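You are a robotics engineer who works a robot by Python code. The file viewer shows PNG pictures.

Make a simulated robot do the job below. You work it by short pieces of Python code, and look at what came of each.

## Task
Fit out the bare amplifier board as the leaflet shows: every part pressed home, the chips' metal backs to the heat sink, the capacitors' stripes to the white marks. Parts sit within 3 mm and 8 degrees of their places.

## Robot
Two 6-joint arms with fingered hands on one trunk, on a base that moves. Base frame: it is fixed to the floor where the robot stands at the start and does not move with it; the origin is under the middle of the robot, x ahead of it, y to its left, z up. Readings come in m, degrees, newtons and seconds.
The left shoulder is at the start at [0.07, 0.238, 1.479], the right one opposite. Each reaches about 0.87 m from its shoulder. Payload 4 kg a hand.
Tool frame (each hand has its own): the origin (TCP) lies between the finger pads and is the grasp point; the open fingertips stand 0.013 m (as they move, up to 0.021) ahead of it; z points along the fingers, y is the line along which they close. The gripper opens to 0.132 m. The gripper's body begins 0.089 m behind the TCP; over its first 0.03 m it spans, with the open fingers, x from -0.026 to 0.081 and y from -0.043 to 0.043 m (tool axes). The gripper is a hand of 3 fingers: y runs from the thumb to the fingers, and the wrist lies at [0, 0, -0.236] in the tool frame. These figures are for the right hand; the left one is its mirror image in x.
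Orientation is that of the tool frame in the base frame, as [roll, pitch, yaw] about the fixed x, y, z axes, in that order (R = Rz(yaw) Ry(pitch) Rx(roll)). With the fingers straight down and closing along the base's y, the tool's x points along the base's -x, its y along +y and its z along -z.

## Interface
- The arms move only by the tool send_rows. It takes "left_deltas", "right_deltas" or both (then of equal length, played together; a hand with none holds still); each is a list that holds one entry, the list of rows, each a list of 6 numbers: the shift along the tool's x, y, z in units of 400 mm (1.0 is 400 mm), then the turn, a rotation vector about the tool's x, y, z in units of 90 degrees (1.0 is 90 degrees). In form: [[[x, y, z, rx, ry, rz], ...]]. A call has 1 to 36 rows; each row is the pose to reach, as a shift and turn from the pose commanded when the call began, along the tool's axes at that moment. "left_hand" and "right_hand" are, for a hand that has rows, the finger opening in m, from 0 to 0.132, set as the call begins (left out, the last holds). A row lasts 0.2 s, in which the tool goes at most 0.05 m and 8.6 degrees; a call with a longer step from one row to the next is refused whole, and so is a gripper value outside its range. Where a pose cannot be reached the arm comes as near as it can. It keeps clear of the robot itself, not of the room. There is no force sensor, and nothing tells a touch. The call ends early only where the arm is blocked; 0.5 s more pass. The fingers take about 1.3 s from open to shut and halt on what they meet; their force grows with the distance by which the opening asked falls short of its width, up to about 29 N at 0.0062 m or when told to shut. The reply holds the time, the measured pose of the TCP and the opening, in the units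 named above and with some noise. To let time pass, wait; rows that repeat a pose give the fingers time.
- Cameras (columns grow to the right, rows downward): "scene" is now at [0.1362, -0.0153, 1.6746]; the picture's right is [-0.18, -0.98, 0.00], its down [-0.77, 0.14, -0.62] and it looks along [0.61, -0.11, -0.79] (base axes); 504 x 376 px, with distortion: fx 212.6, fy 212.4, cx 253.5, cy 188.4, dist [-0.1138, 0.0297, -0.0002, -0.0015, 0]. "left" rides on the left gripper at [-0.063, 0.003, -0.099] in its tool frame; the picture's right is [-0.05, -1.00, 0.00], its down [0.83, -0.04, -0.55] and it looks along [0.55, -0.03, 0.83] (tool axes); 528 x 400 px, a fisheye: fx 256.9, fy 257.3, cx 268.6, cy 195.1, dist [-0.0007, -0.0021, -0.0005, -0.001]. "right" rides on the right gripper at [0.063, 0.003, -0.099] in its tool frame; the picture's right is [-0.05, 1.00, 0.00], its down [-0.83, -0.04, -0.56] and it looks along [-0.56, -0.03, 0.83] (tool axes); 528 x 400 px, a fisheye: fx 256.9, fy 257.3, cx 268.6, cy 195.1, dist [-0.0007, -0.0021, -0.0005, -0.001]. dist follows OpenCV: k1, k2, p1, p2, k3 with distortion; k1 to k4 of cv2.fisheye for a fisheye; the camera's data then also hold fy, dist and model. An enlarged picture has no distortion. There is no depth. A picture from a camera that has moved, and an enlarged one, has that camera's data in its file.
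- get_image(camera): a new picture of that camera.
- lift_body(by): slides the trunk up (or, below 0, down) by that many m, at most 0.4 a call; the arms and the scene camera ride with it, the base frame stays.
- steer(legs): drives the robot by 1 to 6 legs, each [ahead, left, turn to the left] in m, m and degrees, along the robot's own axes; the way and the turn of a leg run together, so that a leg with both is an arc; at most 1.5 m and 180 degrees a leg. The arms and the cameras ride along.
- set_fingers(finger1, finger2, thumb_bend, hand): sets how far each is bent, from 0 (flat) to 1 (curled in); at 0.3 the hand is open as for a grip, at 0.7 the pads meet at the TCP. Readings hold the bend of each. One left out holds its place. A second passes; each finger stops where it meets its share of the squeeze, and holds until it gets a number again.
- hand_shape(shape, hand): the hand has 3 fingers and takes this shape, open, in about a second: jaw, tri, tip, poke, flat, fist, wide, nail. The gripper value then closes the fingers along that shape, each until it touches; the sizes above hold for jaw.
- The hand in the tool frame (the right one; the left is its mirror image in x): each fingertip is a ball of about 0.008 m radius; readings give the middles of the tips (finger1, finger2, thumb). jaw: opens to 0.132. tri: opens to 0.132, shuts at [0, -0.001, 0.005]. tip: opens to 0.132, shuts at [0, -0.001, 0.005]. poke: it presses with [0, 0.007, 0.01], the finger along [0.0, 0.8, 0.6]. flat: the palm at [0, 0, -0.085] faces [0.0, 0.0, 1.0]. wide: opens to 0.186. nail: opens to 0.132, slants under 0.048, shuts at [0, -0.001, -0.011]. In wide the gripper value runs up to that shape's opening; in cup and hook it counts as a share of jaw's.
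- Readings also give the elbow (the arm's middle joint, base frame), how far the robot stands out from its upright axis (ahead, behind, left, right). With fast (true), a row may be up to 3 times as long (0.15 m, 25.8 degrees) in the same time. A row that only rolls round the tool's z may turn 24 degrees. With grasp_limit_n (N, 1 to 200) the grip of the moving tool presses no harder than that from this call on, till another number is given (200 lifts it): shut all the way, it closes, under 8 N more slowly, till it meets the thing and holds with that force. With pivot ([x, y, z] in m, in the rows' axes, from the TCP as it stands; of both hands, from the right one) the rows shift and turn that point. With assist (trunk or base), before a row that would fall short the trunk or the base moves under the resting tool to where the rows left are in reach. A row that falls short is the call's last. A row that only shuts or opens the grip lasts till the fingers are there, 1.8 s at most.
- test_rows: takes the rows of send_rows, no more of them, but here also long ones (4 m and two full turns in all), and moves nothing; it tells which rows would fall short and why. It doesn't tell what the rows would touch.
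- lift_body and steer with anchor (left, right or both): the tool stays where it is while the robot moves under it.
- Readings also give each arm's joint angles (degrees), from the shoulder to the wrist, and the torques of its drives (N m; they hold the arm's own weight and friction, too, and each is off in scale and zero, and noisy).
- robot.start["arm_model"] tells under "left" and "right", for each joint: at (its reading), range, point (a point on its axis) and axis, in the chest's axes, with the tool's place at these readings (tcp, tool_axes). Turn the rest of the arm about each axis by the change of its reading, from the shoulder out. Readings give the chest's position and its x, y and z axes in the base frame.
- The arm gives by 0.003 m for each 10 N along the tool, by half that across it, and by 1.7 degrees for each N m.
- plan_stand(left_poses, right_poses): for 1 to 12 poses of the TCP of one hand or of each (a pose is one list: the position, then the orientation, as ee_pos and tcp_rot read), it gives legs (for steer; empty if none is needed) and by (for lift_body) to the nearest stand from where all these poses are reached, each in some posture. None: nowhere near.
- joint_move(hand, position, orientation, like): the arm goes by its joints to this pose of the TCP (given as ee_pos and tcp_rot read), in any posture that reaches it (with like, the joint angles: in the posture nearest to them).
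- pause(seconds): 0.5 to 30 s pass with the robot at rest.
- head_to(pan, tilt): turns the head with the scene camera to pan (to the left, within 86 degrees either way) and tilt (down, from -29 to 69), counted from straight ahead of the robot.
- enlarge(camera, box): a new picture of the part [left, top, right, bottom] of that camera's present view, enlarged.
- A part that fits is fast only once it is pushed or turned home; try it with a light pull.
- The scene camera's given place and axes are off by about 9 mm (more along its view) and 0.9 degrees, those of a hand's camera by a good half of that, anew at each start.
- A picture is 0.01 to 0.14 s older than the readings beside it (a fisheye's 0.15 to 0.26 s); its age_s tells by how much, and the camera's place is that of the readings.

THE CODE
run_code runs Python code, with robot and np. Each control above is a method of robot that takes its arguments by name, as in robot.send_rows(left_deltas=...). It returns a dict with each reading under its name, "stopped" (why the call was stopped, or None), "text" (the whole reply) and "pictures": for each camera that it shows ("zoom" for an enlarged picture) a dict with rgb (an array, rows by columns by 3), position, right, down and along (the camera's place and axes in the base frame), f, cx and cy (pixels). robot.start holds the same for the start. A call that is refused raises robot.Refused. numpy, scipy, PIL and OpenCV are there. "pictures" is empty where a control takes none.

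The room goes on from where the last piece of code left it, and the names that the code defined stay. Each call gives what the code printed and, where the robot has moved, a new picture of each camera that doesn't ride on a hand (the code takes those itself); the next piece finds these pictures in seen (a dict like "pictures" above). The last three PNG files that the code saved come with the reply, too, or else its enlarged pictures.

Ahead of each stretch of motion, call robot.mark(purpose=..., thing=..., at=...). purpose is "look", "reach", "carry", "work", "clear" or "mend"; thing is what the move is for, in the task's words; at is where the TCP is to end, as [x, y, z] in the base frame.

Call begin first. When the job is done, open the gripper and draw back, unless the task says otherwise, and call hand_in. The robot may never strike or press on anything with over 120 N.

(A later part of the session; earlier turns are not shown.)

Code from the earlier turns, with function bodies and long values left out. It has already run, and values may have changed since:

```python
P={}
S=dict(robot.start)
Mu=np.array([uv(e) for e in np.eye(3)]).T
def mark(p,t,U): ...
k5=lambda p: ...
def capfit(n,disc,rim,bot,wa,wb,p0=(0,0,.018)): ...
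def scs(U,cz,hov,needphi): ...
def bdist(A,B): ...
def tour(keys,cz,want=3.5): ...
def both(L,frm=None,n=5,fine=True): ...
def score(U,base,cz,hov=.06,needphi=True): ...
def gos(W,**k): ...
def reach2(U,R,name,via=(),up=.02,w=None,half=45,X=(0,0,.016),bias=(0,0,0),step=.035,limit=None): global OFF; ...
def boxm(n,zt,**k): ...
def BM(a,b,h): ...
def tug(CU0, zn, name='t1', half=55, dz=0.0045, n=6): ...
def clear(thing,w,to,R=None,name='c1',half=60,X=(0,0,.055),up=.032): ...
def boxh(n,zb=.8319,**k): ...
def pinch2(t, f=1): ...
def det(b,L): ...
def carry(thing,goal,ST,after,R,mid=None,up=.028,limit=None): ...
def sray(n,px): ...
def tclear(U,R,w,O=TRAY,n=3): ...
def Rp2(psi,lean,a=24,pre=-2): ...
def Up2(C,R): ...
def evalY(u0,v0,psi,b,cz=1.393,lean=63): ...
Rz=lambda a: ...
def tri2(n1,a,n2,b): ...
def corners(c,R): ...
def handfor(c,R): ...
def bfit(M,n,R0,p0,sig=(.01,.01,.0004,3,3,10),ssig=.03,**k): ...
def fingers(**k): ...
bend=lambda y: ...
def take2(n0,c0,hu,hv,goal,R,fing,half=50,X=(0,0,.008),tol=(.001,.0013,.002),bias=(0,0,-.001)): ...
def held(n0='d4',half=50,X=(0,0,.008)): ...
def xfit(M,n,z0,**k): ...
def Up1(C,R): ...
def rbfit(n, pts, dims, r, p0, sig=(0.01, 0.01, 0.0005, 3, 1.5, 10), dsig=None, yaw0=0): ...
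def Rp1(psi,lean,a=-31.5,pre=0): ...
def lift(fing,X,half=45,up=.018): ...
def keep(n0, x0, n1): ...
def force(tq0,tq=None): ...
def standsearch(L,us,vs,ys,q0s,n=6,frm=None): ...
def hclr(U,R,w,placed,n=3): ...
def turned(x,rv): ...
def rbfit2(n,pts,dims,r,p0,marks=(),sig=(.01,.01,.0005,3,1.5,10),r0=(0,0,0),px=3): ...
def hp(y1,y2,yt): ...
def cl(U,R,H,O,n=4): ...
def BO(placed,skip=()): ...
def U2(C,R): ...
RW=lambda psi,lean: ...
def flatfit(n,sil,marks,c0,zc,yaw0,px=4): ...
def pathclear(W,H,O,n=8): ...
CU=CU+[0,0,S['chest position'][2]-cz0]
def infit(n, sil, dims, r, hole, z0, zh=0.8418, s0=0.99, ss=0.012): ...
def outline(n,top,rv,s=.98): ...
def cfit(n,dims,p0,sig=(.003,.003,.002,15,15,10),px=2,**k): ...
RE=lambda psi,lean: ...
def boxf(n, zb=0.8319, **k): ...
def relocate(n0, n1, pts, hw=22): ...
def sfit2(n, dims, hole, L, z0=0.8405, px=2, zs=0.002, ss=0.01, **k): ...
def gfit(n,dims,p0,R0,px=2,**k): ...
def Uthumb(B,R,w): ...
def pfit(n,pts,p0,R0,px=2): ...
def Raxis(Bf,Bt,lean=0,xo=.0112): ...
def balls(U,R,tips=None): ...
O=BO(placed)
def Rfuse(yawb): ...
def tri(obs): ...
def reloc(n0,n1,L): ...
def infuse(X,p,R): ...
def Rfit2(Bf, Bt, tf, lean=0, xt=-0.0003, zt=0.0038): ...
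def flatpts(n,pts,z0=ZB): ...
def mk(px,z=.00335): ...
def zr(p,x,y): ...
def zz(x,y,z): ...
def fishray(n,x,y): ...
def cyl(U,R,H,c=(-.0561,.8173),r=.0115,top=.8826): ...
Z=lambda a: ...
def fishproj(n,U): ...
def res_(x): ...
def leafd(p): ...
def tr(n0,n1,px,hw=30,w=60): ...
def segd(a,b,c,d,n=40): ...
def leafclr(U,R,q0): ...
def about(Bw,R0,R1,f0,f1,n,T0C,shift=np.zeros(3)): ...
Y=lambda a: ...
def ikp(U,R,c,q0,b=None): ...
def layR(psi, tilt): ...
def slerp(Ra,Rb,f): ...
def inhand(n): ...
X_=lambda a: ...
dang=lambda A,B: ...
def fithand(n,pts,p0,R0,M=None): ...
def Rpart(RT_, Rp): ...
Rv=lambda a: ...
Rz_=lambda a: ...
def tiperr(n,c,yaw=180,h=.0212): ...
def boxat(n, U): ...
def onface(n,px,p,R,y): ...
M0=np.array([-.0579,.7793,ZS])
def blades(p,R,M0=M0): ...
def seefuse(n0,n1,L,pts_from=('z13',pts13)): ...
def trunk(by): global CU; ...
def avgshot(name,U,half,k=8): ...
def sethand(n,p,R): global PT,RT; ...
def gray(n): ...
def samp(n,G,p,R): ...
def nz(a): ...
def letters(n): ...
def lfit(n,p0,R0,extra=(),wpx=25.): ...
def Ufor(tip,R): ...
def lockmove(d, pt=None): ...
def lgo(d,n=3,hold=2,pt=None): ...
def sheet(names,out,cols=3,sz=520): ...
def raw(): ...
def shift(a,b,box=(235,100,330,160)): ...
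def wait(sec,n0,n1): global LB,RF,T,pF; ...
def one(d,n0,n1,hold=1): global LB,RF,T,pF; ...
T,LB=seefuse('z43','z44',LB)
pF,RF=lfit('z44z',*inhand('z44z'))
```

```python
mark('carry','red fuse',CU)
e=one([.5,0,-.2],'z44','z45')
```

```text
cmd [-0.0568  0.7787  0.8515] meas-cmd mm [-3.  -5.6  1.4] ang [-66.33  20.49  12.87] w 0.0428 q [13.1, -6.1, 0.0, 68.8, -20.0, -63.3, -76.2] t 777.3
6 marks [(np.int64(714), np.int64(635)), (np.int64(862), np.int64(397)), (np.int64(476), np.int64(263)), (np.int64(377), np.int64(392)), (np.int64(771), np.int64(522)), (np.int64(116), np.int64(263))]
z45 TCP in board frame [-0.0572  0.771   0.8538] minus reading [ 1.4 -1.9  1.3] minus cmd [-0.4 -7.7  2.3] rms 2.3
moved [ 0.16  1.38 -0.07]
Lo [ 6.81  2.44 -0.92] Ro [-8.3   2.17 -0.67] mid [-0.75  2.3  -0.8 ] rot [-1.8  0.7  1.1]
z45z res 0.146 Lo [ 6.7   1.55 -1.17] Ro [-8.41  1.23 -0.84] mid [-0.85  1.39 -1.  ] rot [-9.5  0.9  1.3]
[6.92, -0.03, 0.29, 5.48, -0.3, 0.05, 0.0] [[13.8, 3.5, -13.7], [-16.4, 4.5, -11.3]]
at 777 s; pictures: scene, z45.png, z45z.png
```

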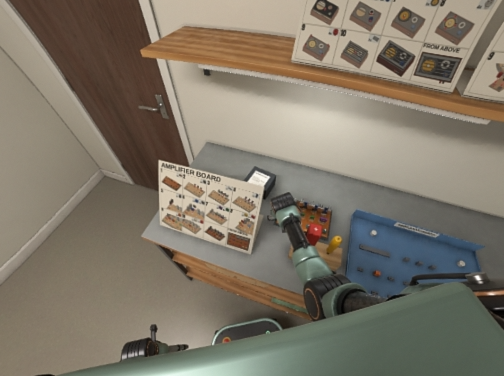

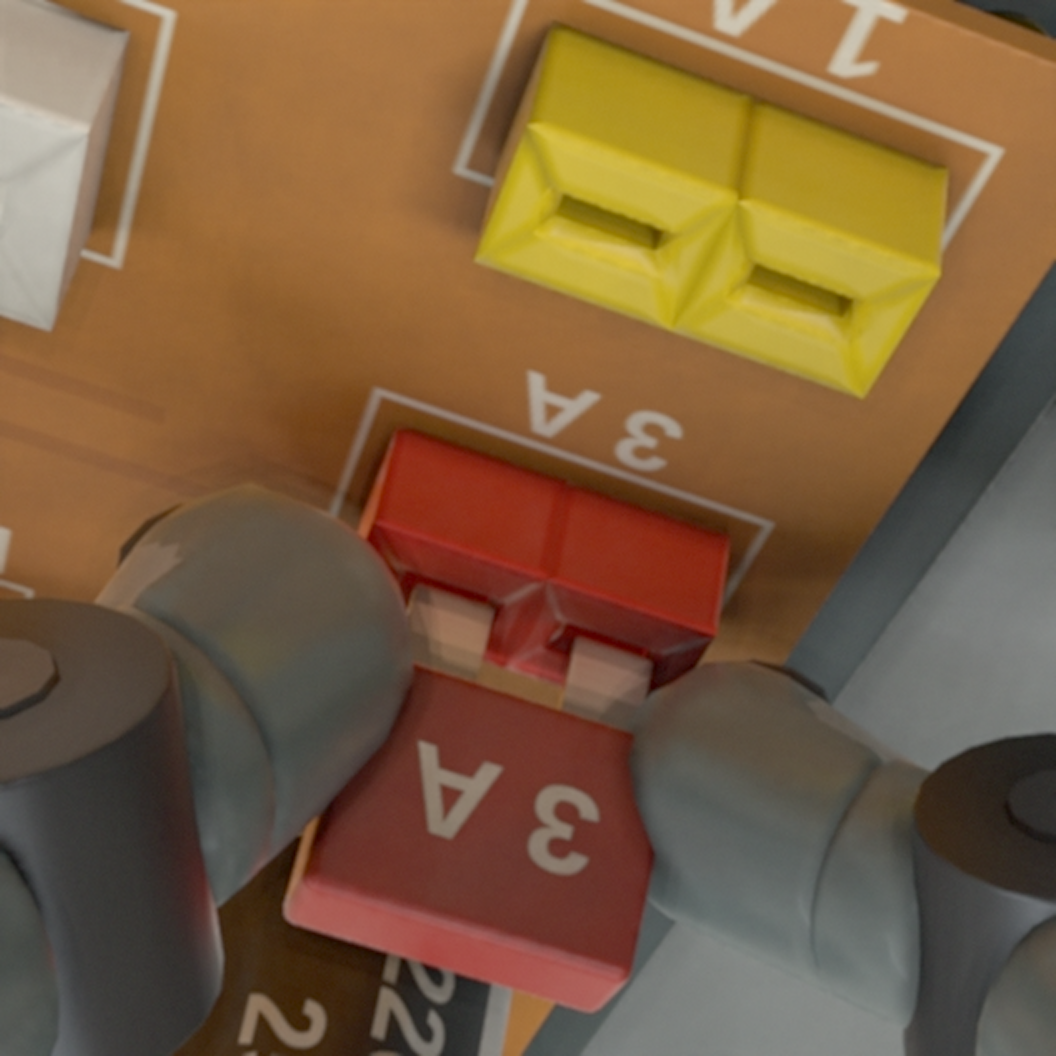

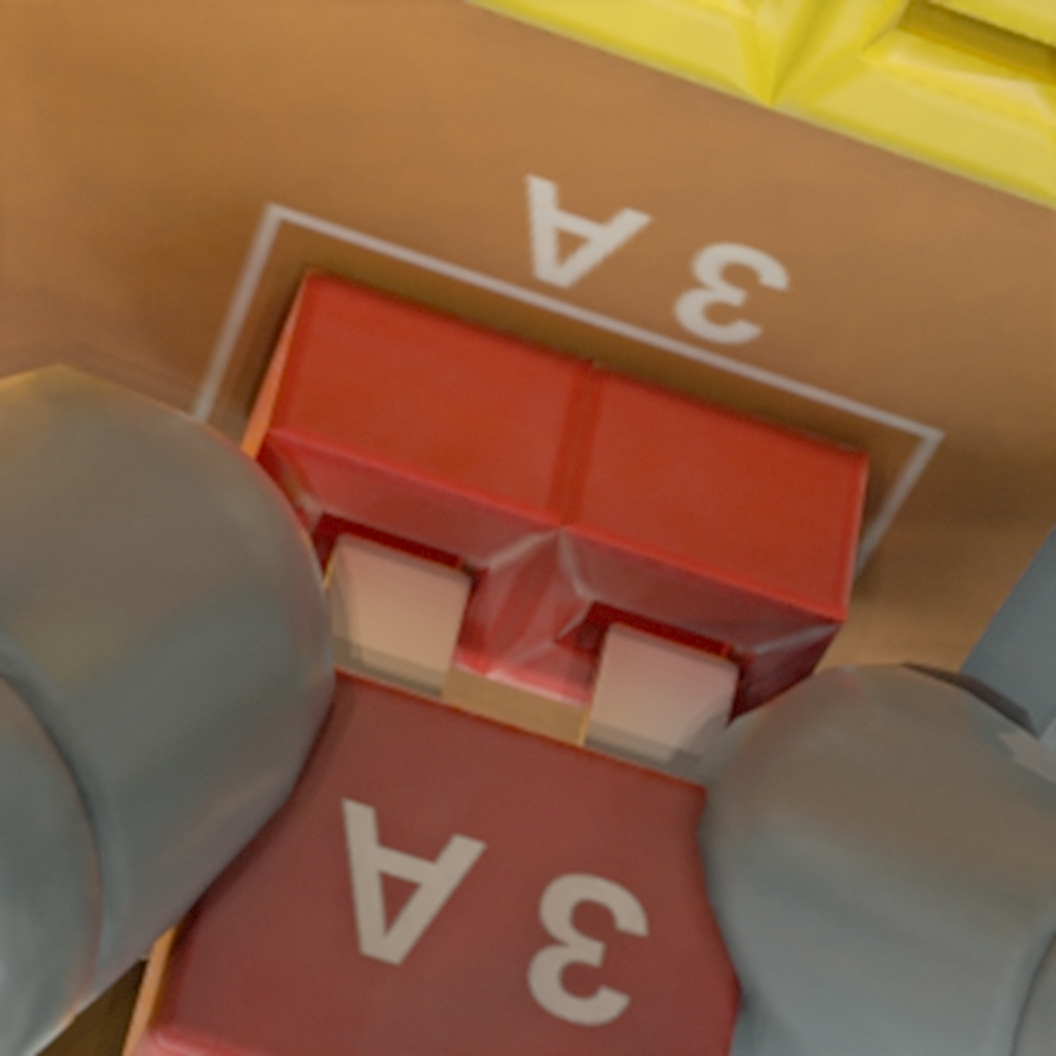

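```python
e=one([.7,-.2,0],'z45','z46')
```

```text
cmd [-0.0561  0.7785  0.8515] meas-cmd mm [-3.6 -5.4  1.4] ang [-66.33  20.49  12.87] w 0.0428 q [13.1, -6.1, 0.0, 68.8, -20.0, -63.3, -76.2] t 777.8
6 marks [(np.int64(730), np.int64(642)), (np.int64(881), np.int64(405)), (np.int64(494), np.int64(271)), (np.int64(393), np.int64(399)), (np.int64(787), np.int64(529)), (np.int64(132), np.int64(270))]
z46 TCP in board frame [-0.0562  0.7712  0.8535] minus reading [ 2.2 -1.6  1. ] minus cmd [-0.1 -7.3  2. ] rms 2.3
moved [ 0.97  0.22 -0.33]
Lo [ 7.68  1.77 -1.5 ] Ro [-7.43  1.45 -1.17] mid [ 0.12  1.61 -1.33] rot [-9.5  0.9  1.3]
z46z res 0.167 Lo [ 7.34  1.5  -1.37] Ro [-7.77  1.15 -0.94] mid [-0.22  1.32 -1.15] rot [-11.    1.3   1.5]
[7.03, -0.4, 0.32, 5.24, -0.4, -0.07, 0.05] [[13.5, 3.4, -14.0], [-16.7, 4.5, -11.4]]
at 778 s; pictures: scene, z46.png, z46z.png
```

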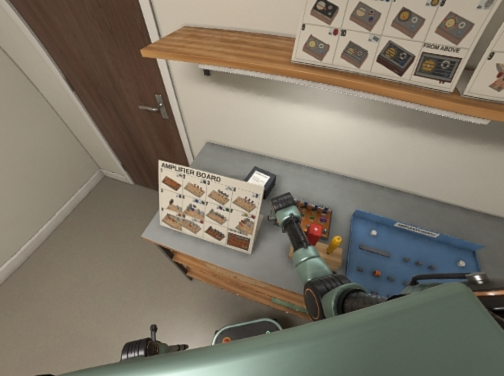

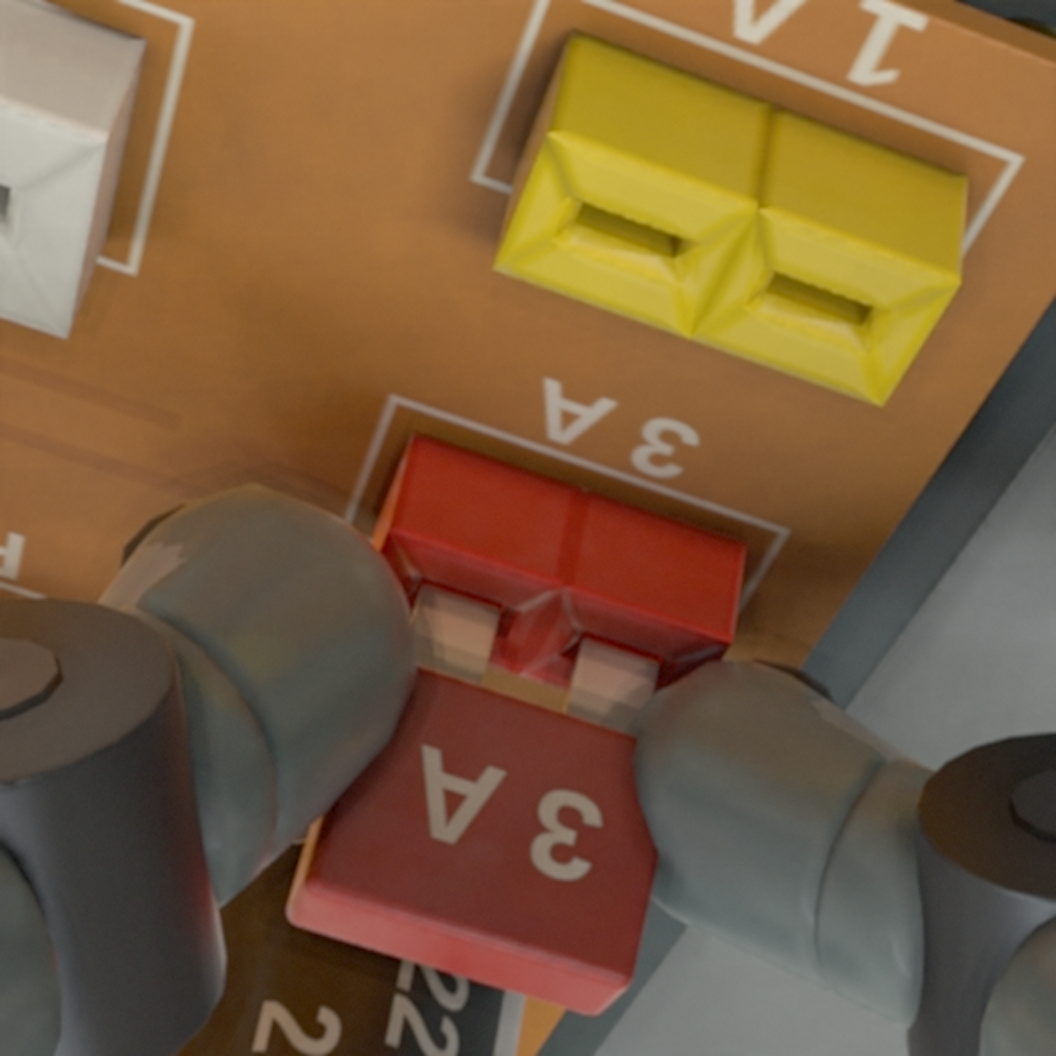

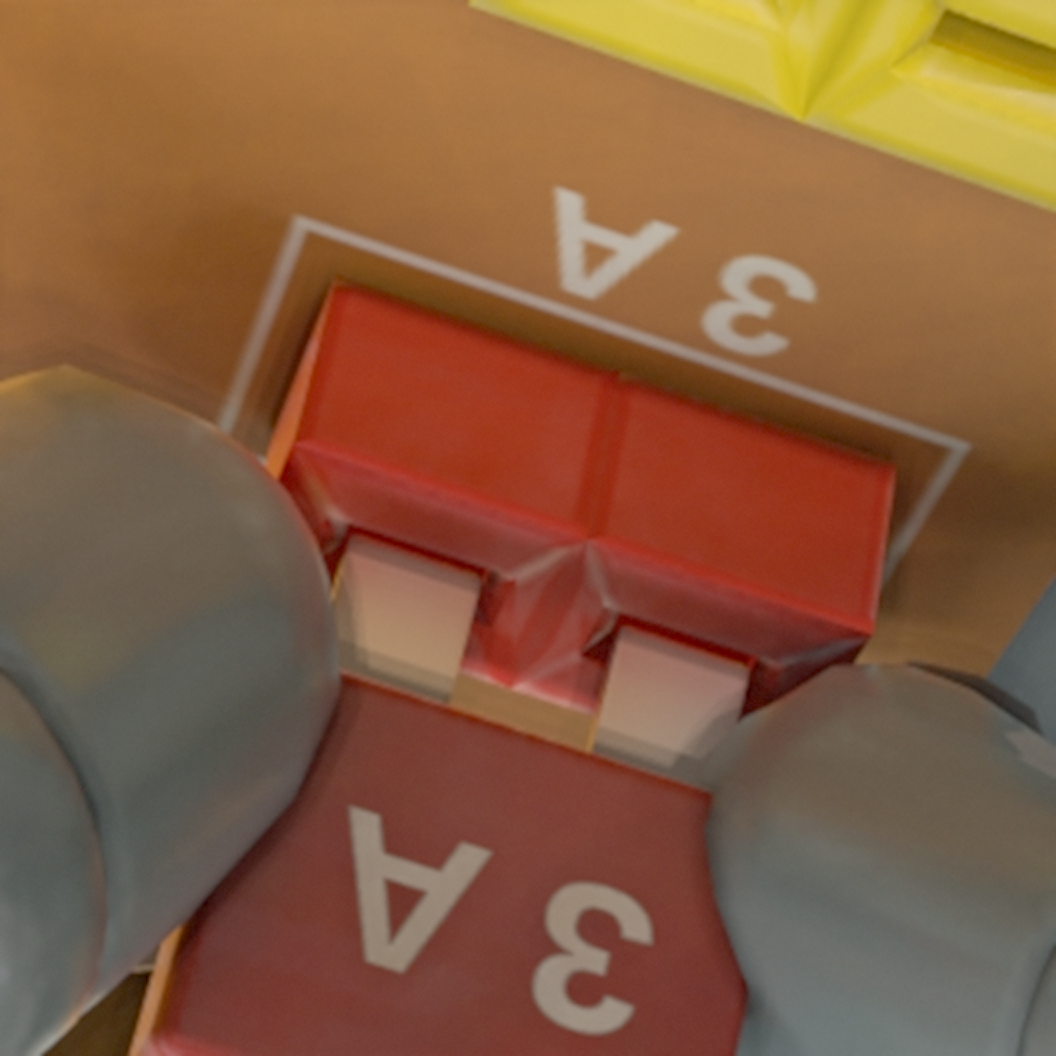

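```python
e=one([0,-1.0,-.6],'z46','z47')
```

```text
cmd [-0.0561  0.7775  0.8509] meas-cmd mm [-2.1 -5.3  2.1] ang [-66.33  20.53  12.96] w 0.0439 q [12.8, -6.1, 0.0, 69.1, -20.0, -63.3, -76.2] t 778.7
5 marks [(np.int64(874), np.int64(429)), (np.int64(490), np.int64(296)), (np.int64(390), np.int64(420)), (np.int64(781), np.int64(549)), (np.int64(130), np.int64(293))]
z47 TCP in board frame [-0.0559  0.7698  0.8532] minus reading [ 1.  -2.1  0.6] minus cmd [ 0.2 -7.7  2.3] rms 1.7
moved [ 0.27 -1.39 -0.3 ]
Lo [ 7.59  0.12 -1.66] Ro [-7.51 -0.22 -1.22] mid [ 0.04 -0.05 -1.44] rot [-10.9   1.4   1.5]
z47z res 0.111 Lo [ 7.75  0.95 -1.04] Ro [-7.36  0.64 -0.87] mid [ 0.2   0.79 -0.95] rot [-2.7  0.4  1.2]
[6.25, -0.42, 0.19, 5.22, -0.5, -0.51, 0.02] [[13.5, 3.1, -13.8], [-17.0, 3.8, -10.3]]
at 779 s; pictures: scene, z47.png, z47z.png
```

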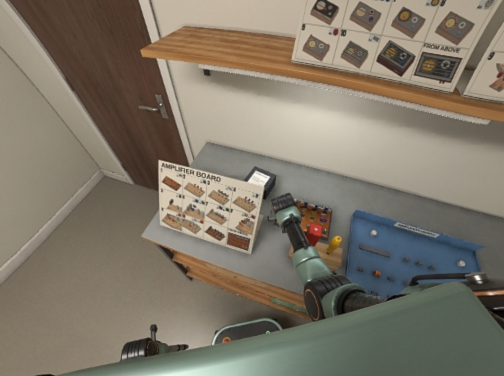

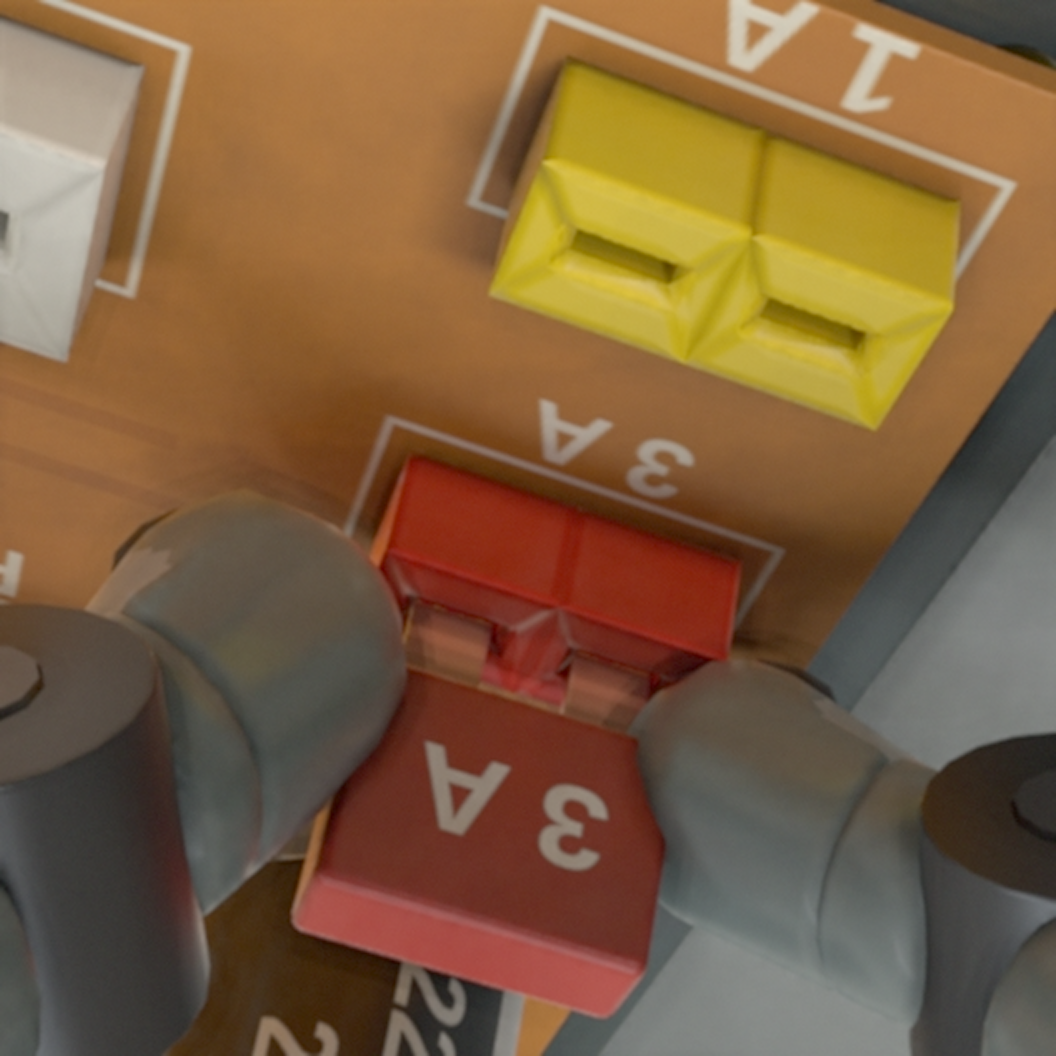

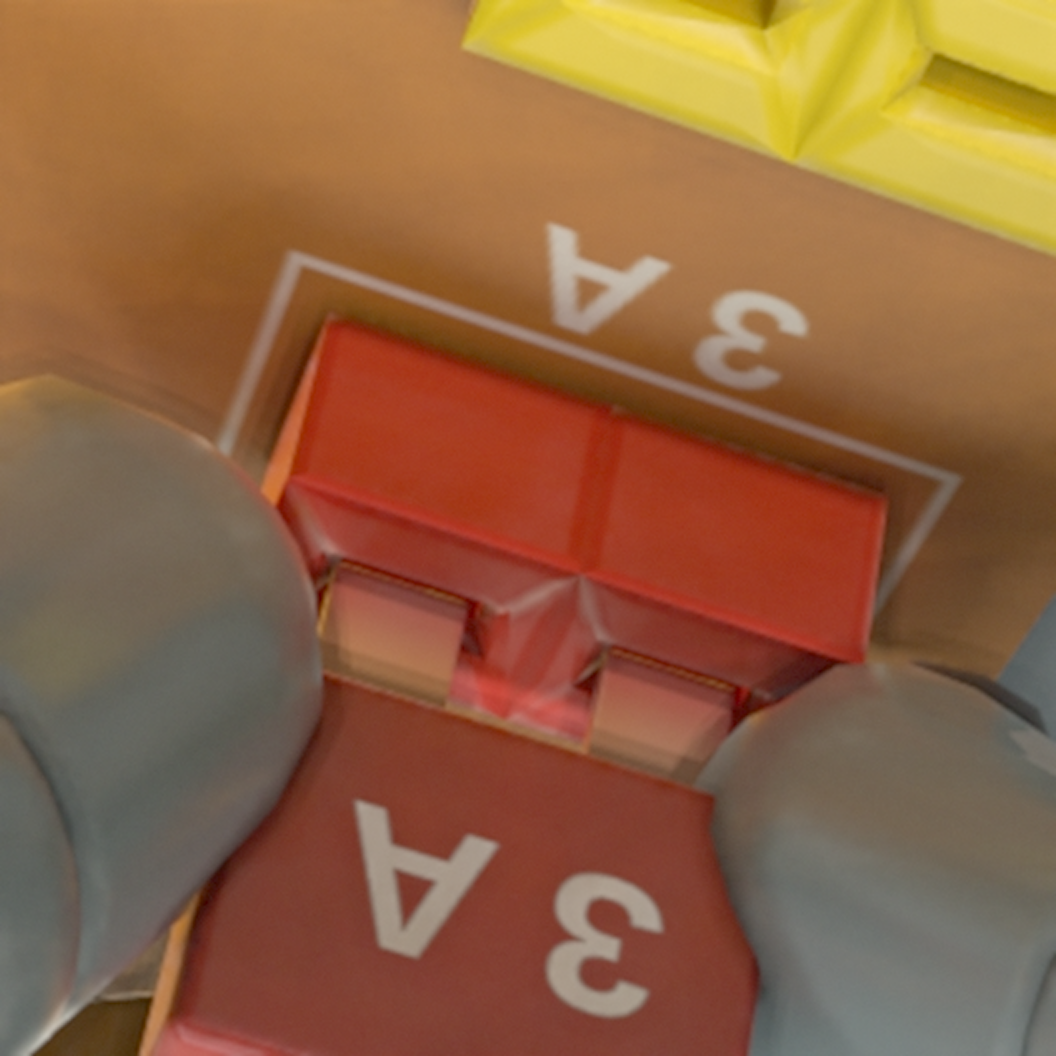

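```python
for n in('z44','z46','z47'):
    t=P[n]['S']['right_fingertips'];B=balls(P[n]['T'],P[n]['CR'],t);print(n,t,((B-M0)*1000).round(1).tolist(),P[n]['S']['right_joint torques'])
from PIL import Image
ims=[Image.open(n+'z.png').crop((280,480,800,800)).resize((1040,640),Image.BICUBIC) for n in('z46','z47')]
W_=Image.new('RGB',(1040,1280));[W_.paste(im,(0,640*i)) for i,im in enumerate(ims)];W_.save('cmp.png')
```

```text
z44 [[0.0124, 0.0406, 0.005], [-0.012, 0.0106, 0.0058], [-0.0001, -0.016, 0.0049]] [[-32.0, -32.7, -4.8], [-13.8, -1.0, 7.9], [15.3, -2.0, 8.8]] [7.61, -0.43, 0.23, 5.38, -0.19, 0.09, 0.04]
z46 [[0.0124, 0.0406, 0.005], [-0.0109, 0.012, 0.0056], [0.0001, -0.0162, 0.0041]] [[-30.9, -31.1, -5.2], [-13.5, -0.9, 7.1], [16.7, -0.8, 9.1]] [7.03, -0.4, 0.32, 5.24, -0.4, -0.07, 0.05]
z47 [[0.0124, 0.0406, 0.005], [-0.0109, 0.012, 0.0056], [-0.0003, -0.0167, 0.0029]] [[-30.6, -32.4, -5.5], [-13.3, -2.3, 6.8], [17.3, -2.2, 10.1]] [6.25, -0.42, 0.19, 5.22, -0.5, -0.51, 0.02]
at 779 s; pictures: cmp.png
```

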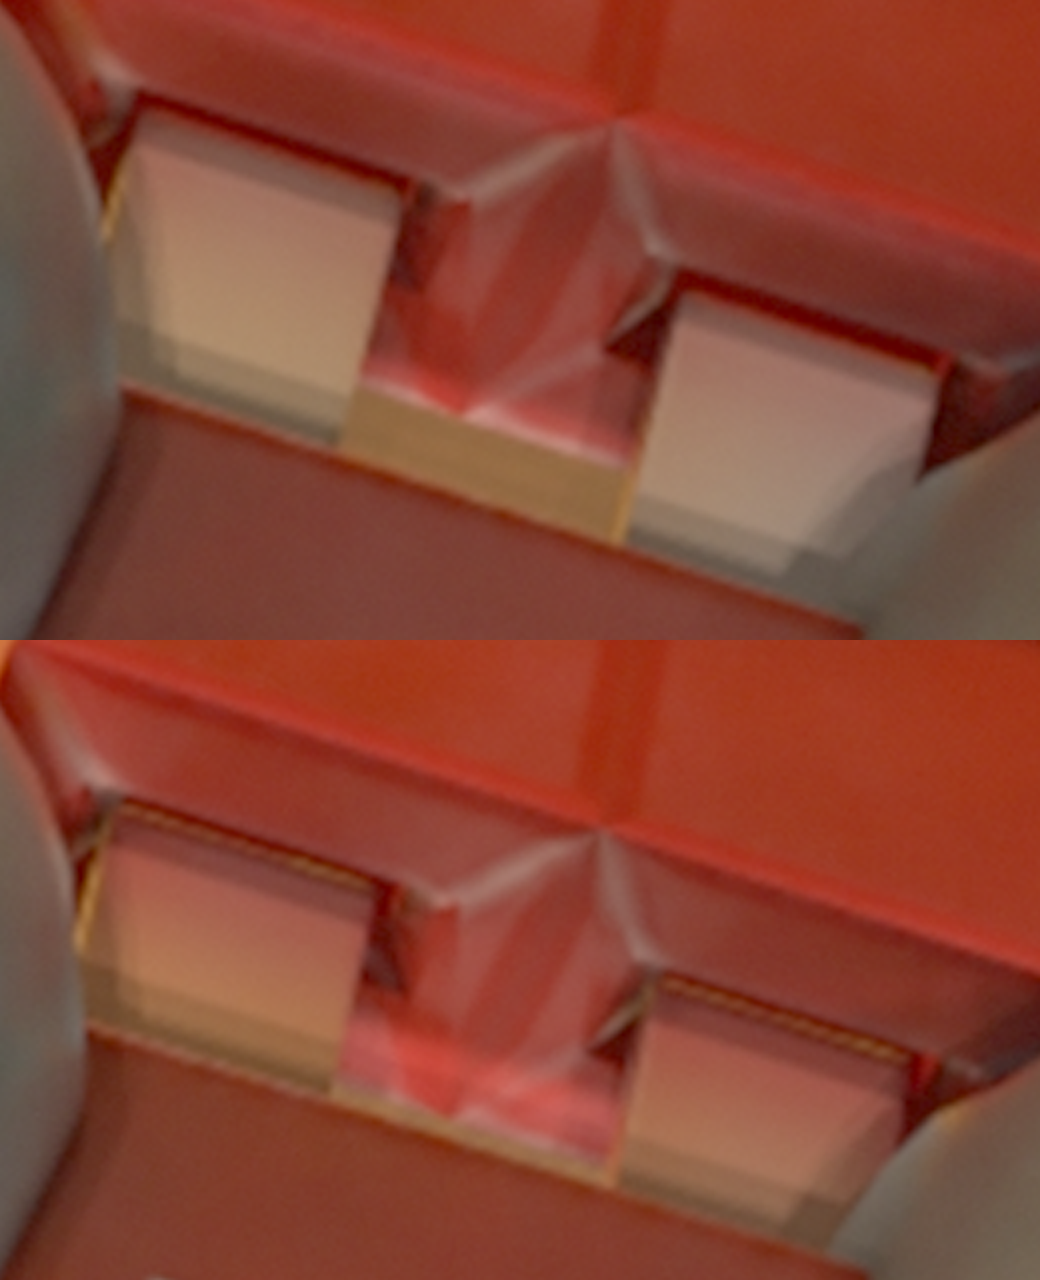

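```python
for k in range(34,48):
    n='z%d'%k
    if n in P and 'T' in P[n]:
        s=P[n]['S'];t=s['right_fingertips'];B=balls(P[n]['T'],P[n]['CR'],t);print(n,s['clock'],(np.array(t[1:])*1000).round(1).tolist(),((B[1:]-M0)*1000).round(1).tolist(),s['right_bend'],s['right_joint torques'])
print(S.keys())
print(robot.get_image(camera='right')['text'])
```

```text
z34 769.7 [[-12.0, 11.7, 6.9], [0.4, -15.9, 4.1]] [[-12.9, -0.2, 8.6], [17.4, -2.1, 11.2]] [0.5, 0.67, 0.65] [7.49, -0.53, 0.17, 5.4, -0.43, 0.03, 0.05]
z35 771.4 [[-12.0, 11.7, 6.9], [0.4, -15.9, 4.1]] [[-13.5, 0.5, 7.5], [16.7, -1.4, 10.1]] [0.5, 0.68, 0.66] [7.56, -2.28, 0.25, 5.47, -0.03, 0.26, 0.06]
z36 772.3 [[-11.8, 10.9, 6.1], [-0.1, -16.0, 4.9]] [[-13.1, -0.1, 8.3], [16.2, -1.0, 9.5]] [0.5, 0.68, 0.66] [7.69, -2.46, 0.2, 5.73, -0.06, 0.34, 0.03]
z37 773.0 [[-11.8, 10.9, 6.1], [-0.1, -16.0, 4.9]] [[-13.2, -0.4, 8.4], [16.1, -1.3, 9.7]] [0.5, 0.68, 0.66] [8.05, -2.62, 0.16, 5.68, 0.02, 0.43, 0.05]
z38 774.0 [[-11.7, 11.6, 4.7], [-0.1, -16.0, 4.9]] [[-15.7, -1.6, 9.1], [14.3, -1.6, 9.2]] [0.5, 0.68, 0.66] [7.76, -3.1, 0.26, 5.88, 0.13, 0.47, 0.02]
z39 774.2 [[-11.7, 11.6, 4.7], [-0.1, -16.0, 4.9]] [[-15.7, -1.8, 9.3], [14.2, -1.9, 9.5]] [0.5, 0.68, 0.66] [7.94, -2.88, 0.23, 5.7, 0.21, 0.51, 0.02]
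z40 775.2 [[-11.7, 11.6, 4.7], [-0.1, -16.0, 4.9]] [[-15.8, -1.9, 9.3], [14.1, -1.9, 9.4]] [0.5, 0.68, 0.66] [7.99, -2.67, 0.29, 5.67, 0.19, 0.5, 0.03]
z41 775.7 [[-11.7, 11.6, 4.7], [-0.1, -16.0, 4.9]] [[-15.6, -1.7, 9.1], [14.3, -1.7, 9.2]] [0.5, 0.68, 0.66] [7.2, -1.54, 0.28, 5.55, 0.07, 0.29, 0.02]
z42 776.2 [[-11.7, 11.6, 4.7], [-0.1, -16.0, 4.9]] [[-15.4, -1.9, 8.9], [14.5, -1.9, 8.9]] [0.5, 0.68, 0.67] [6.97, -1.29, 0.16, 5.4, -0.16, 0.14, 0.02]
z43 776.7 [[-12.0, 10.6, 5.8], [-0.1, -16.0, 4.9]] [[-13.8, -1.0, 7.9], [15.3, -2.0, 8.8]] [0.5, 0.68, 0.67] [7.61, -0.43, 0.23, 5.38, -0.19, 0.09, 0.04]
z44 776.7 [[-12.0, 10.6, 5.8], [-0.1, -16.0, 4.9]] [[-13.8, -1.0, 7.9], [15.3, -2.0, 8.8]] [0.5, 0.68, 0.67] [7.61, -0.43, 0.23, 5.38, -0.19, 0.09, 0.04]
z45 777.3 [[-10.9, 12.0, 5.6], [0.1, -16.2, 4.1]] [[-14.5, -1.1, 7.4], [15.7, -1.1, 9.4]] [0.5, 0.68, 0.67] [6.92, -0.03, 0.29, 5.48, -0.3, 0.05, 0.0]
z46 777.8 [[-10.9, 12.0, 5.6], [0.1, -16.2, 4.1]] [[-13.5, -0.9, 7.1], [16.7, -0.8, 9.1]] [0.5, 0.68, 0.67] [7.03, -0.4, 0.32, 5.24, -0.4, -0.07, 0.05]
z47 778.7 [[-10.9, 12.0, 5.6], [-0.3, -16.7, 2.9]] [[-13.3, -2.3, 6.8], [17.3, -2.2, 10.1]] [0.5, 0.68, 0.65] [6.25, -0.42, 0.19, 5.22, -0.5, -0.51, 0.02]
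dict_keys(['stopped', 'text', 'clock', 'left_ee_pos', 'left_tcp_rot', 'left_gripper_width', 'left_shape', 'left_bend', 'left_fingertips', 'left_joint angles', 'left_joint torques', 'left_elbow', 'right_ee_pos', 'right_tcp_rot', 'right_gripper_width', 'right_shape', 'right_bend', 'right_fingertips', 'right_joint angles', 'right_joint torques', 'right_elbow', "right joints allow a turn about the tool's z of", 'trunk travel left (down, up)', 'robot x, y, heading', 'stands out', 'chest position', 'chest axes', 'head pan, tilt', 'pictures'])
taken
at 779 s; pictures: none, as the robot has not moved
```

```python
r=robot.enlarge(camera='scene',box=[270,190,330,235]);Image.fromarray(r['pictures']['zoom']['rgb']).save('sc.png')
a=np.asarray(Image.open('z46z.png')).astype(float);b=np.asarray(Image.open('z47z.png')).astype(float)
Image.fromarray(np.dstack([a.mean(2),b.mean(2),b.mean(2)]).clip(0,255).astype('uint8')).save('cmp.png')
r=robot.get_image(camera='right');Image.fromarray(r['pictures']['right']['rgb']).resize((1056,800),Image.BICUBIC).save('rr.png')
```

```text
at 779 s; pictures: sc.png, cmp.png, rr.png
```

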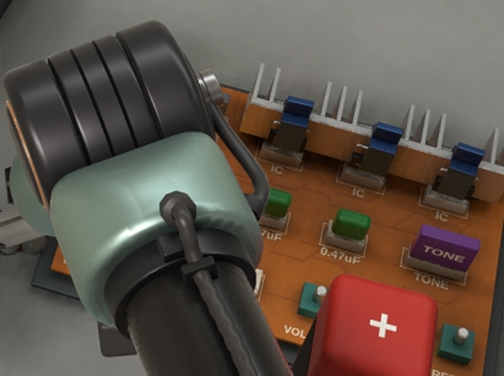

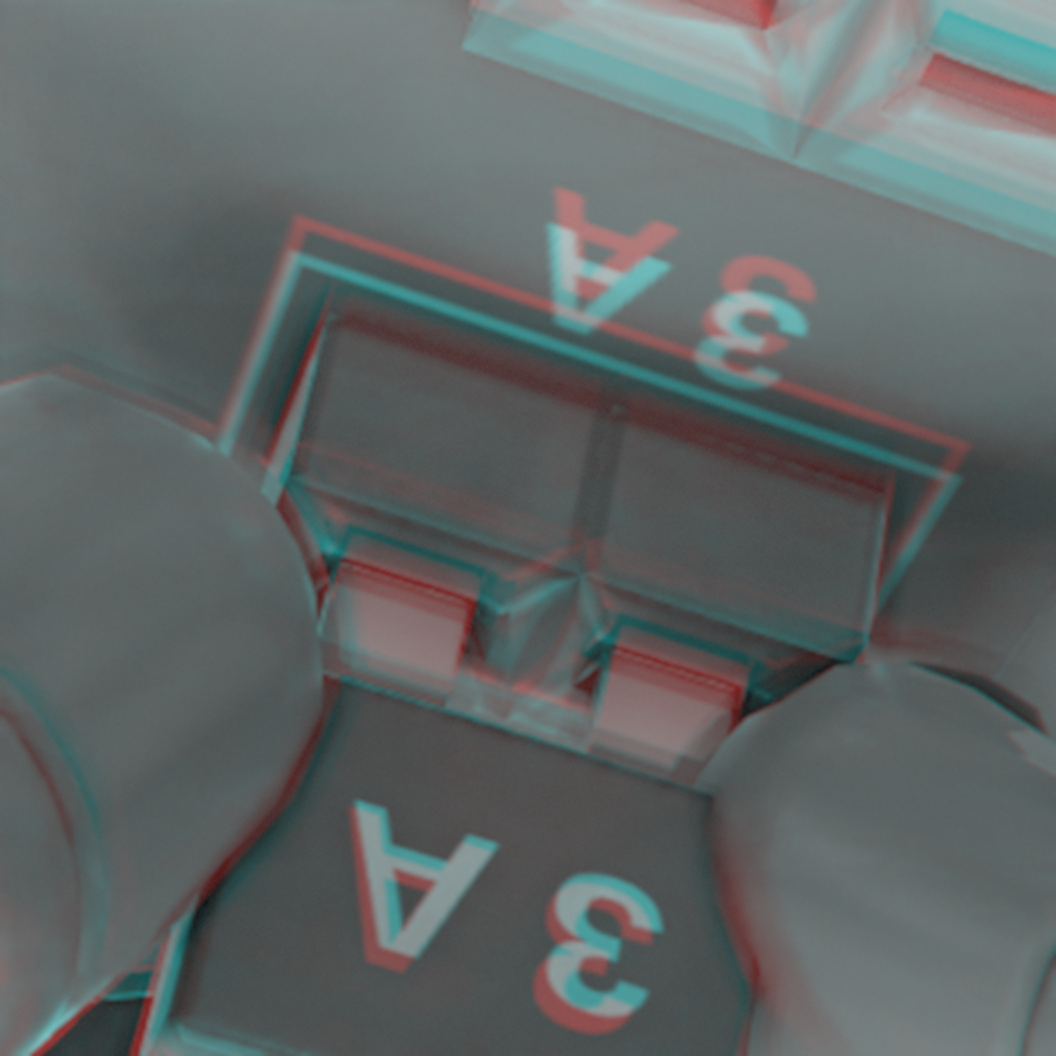

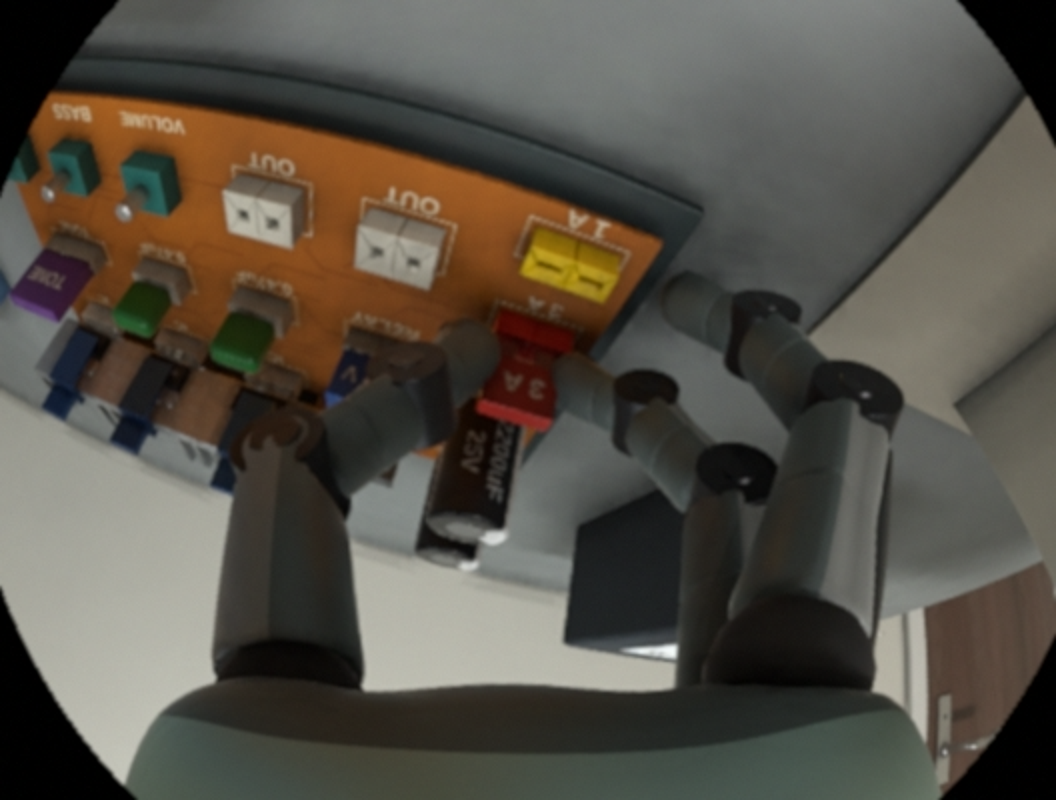

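```python
tq0=np.mean([P['z%d'%k]['S']['right_joint torques'] for k in range(21,33)],0);print(tq0.round(2))
for k in (33,35,38,40,41,42,43,45,46,47):
    f=force(tq0,P['z%d'%k]['S']['right_joint torques']);print(k,(Mu@f).round(1))
print(O.keys())
Hh=hp(.0406,.0112,-.0163)
print(cl(T,P['z47']['CR'],Hh,O,6))
X=Hh[:,:3]@(Mu@P['z47']['CR']).T+T
for i in (0,1,2,3,6,21,22,23,42,43,44): print(i,X[i].round(4),Hh[i,3].round(4))
```

```text
[ 7.94 -1.58  0.25  5.71 -0.16  0.33  0.04]
33 [ 0.1  1.6 -0.3]
35 [ 0.7 -0.8 -0.2]
38 [ 1.5 -1.8  1. ]
40 [-0.  -1.6 -0.4]
41 [ 0.8  0.2 -0.2]
42 [ 1.2  0.7 -0.1]
43 [-0.5  1.5 -1. ]
45 [ 0.9  2.5 -0.1]
46 [ 0.7  2.  -0.4]
47 [3.5 2.7 1.6]
dict_keys(['sink', 'board', 'clip1', 'tab1', 'chip1', 'clip2', 'tab2', 'chip2', 'clip3', 'tab3', 'chip3', 'red', 'yel', 'wood', 'C1', 'C2', 'BR', 'RL', 'F1', 'F2', 'TONE', 'A3', 'A1', 'O1', 'O2', 'potVOL', 'VOL', 'potBASS', 'BASS', 'potTREB', 'TREB', 'leafA', 'leafB', 'ledge', 'fuse'])
fuse:-1.7#21 A3:0.7#42 ledge:3.5#21 board:5.4#21 O1:10.0#0 A1:12.9#21
0 [-0.0409  0.7772  0.8521] 0.0084
1 [-0.0393  0.7766  0.8553] 0.0085
2 [-0.0377  0.7759  0.8585] 0.0087
3 [-0.0361  0.7753  0.8617] 0.0088
6 [-0.0314  0.7735  0.8713] 0.0092
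21 [-0.0887  0.7472  0.8379] 0.0075
22 [-0.0911  0.7451  0.8403] 0.0077
23 [-0.0936  0.7429  0.8427] 0.0079
42 [-0.0709  0.778   0.8511] 0.0075
43 [-0.0734  0.7759  0.8535] 0.0077
44 [-0.0758  0.7737  0.8559] 0.0079
at 779 s; pictures: none, as the robot has not moved
```

```python
e=one([-.2,.3,-.8],'z47','z48')
def crop2(a,b,box=(280,480,800,800)):
    ims=[Image.open(n+'z.png').crop(box).resize((2*(box[2]-box[0]),2*(box[3]-box[1])),Image.BICUBIC) for n in(a,b)];h=ims[0].size[1]
    W_=Image.new('RGB',(ims[0].size[0],2*h));[W_.paste(im,(0,h*i)) for i,im in enumerate(ims)];W_.save('cmp.png')
crop2('z47','z48');print(force(tq0),S['right_bend'],S['right_fingertips'])
```

```text
cmd [-0.0563  0.7778  0.8501] meas-cmd mm [-1.6 -6.2  2.8] ang [-66.35  20.59  12.99] w 0.0426 q [12.8, -6.1, 0.0, 68.9, -20.1, -63.1, -76.1] t 779.6
5 marks [(np.int64(872), np.int64(443)), (np.int64(488), np.int64(310)), (np.int64(388), np.int64(432)), (np.int64(780), np.int64(560)), (np.int64(127), np.int64(305))]
z48 TCP in board frame [-0.0559  0.7695  0.8525] minus reading [ 0.7 -1.8  0. ] minus cmd [ 0.5 -8.3  2.4] rms 1.9
moved [ 0.09 -0.3  -0.68]
Lo [ 7.85  0.66 -1.71] Ro [-7.27  0.36 -1.54] mid [ 0.29  0.51 -1.62] rot [-2.7  0.4  1.2]
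z48z res 0.116 Lo [ 7.94  0.87 -0.96] Ro [-7.17  0.58 -0.78] mid [ 0.39  0.72 -0.87] rot [-0.3  0.5  1.1]
[6.13, -0.35, 0.26, 4.47, -0.17, -0.3, 0.03] [[13.6, 3.0, -14.5], [-15.0, 3.7, -13.3]]
[ 2.1 -0.2 -2.4] [0.5, 0.68, 0.67] [[0.0124, 0.0406, 0.005], [-0.0109, 0.012, 0.0056], [0.0, -0.0145, 0.005]]
at 780 s; pictures: scene, z48.png, z48z.png, cmp.png
```

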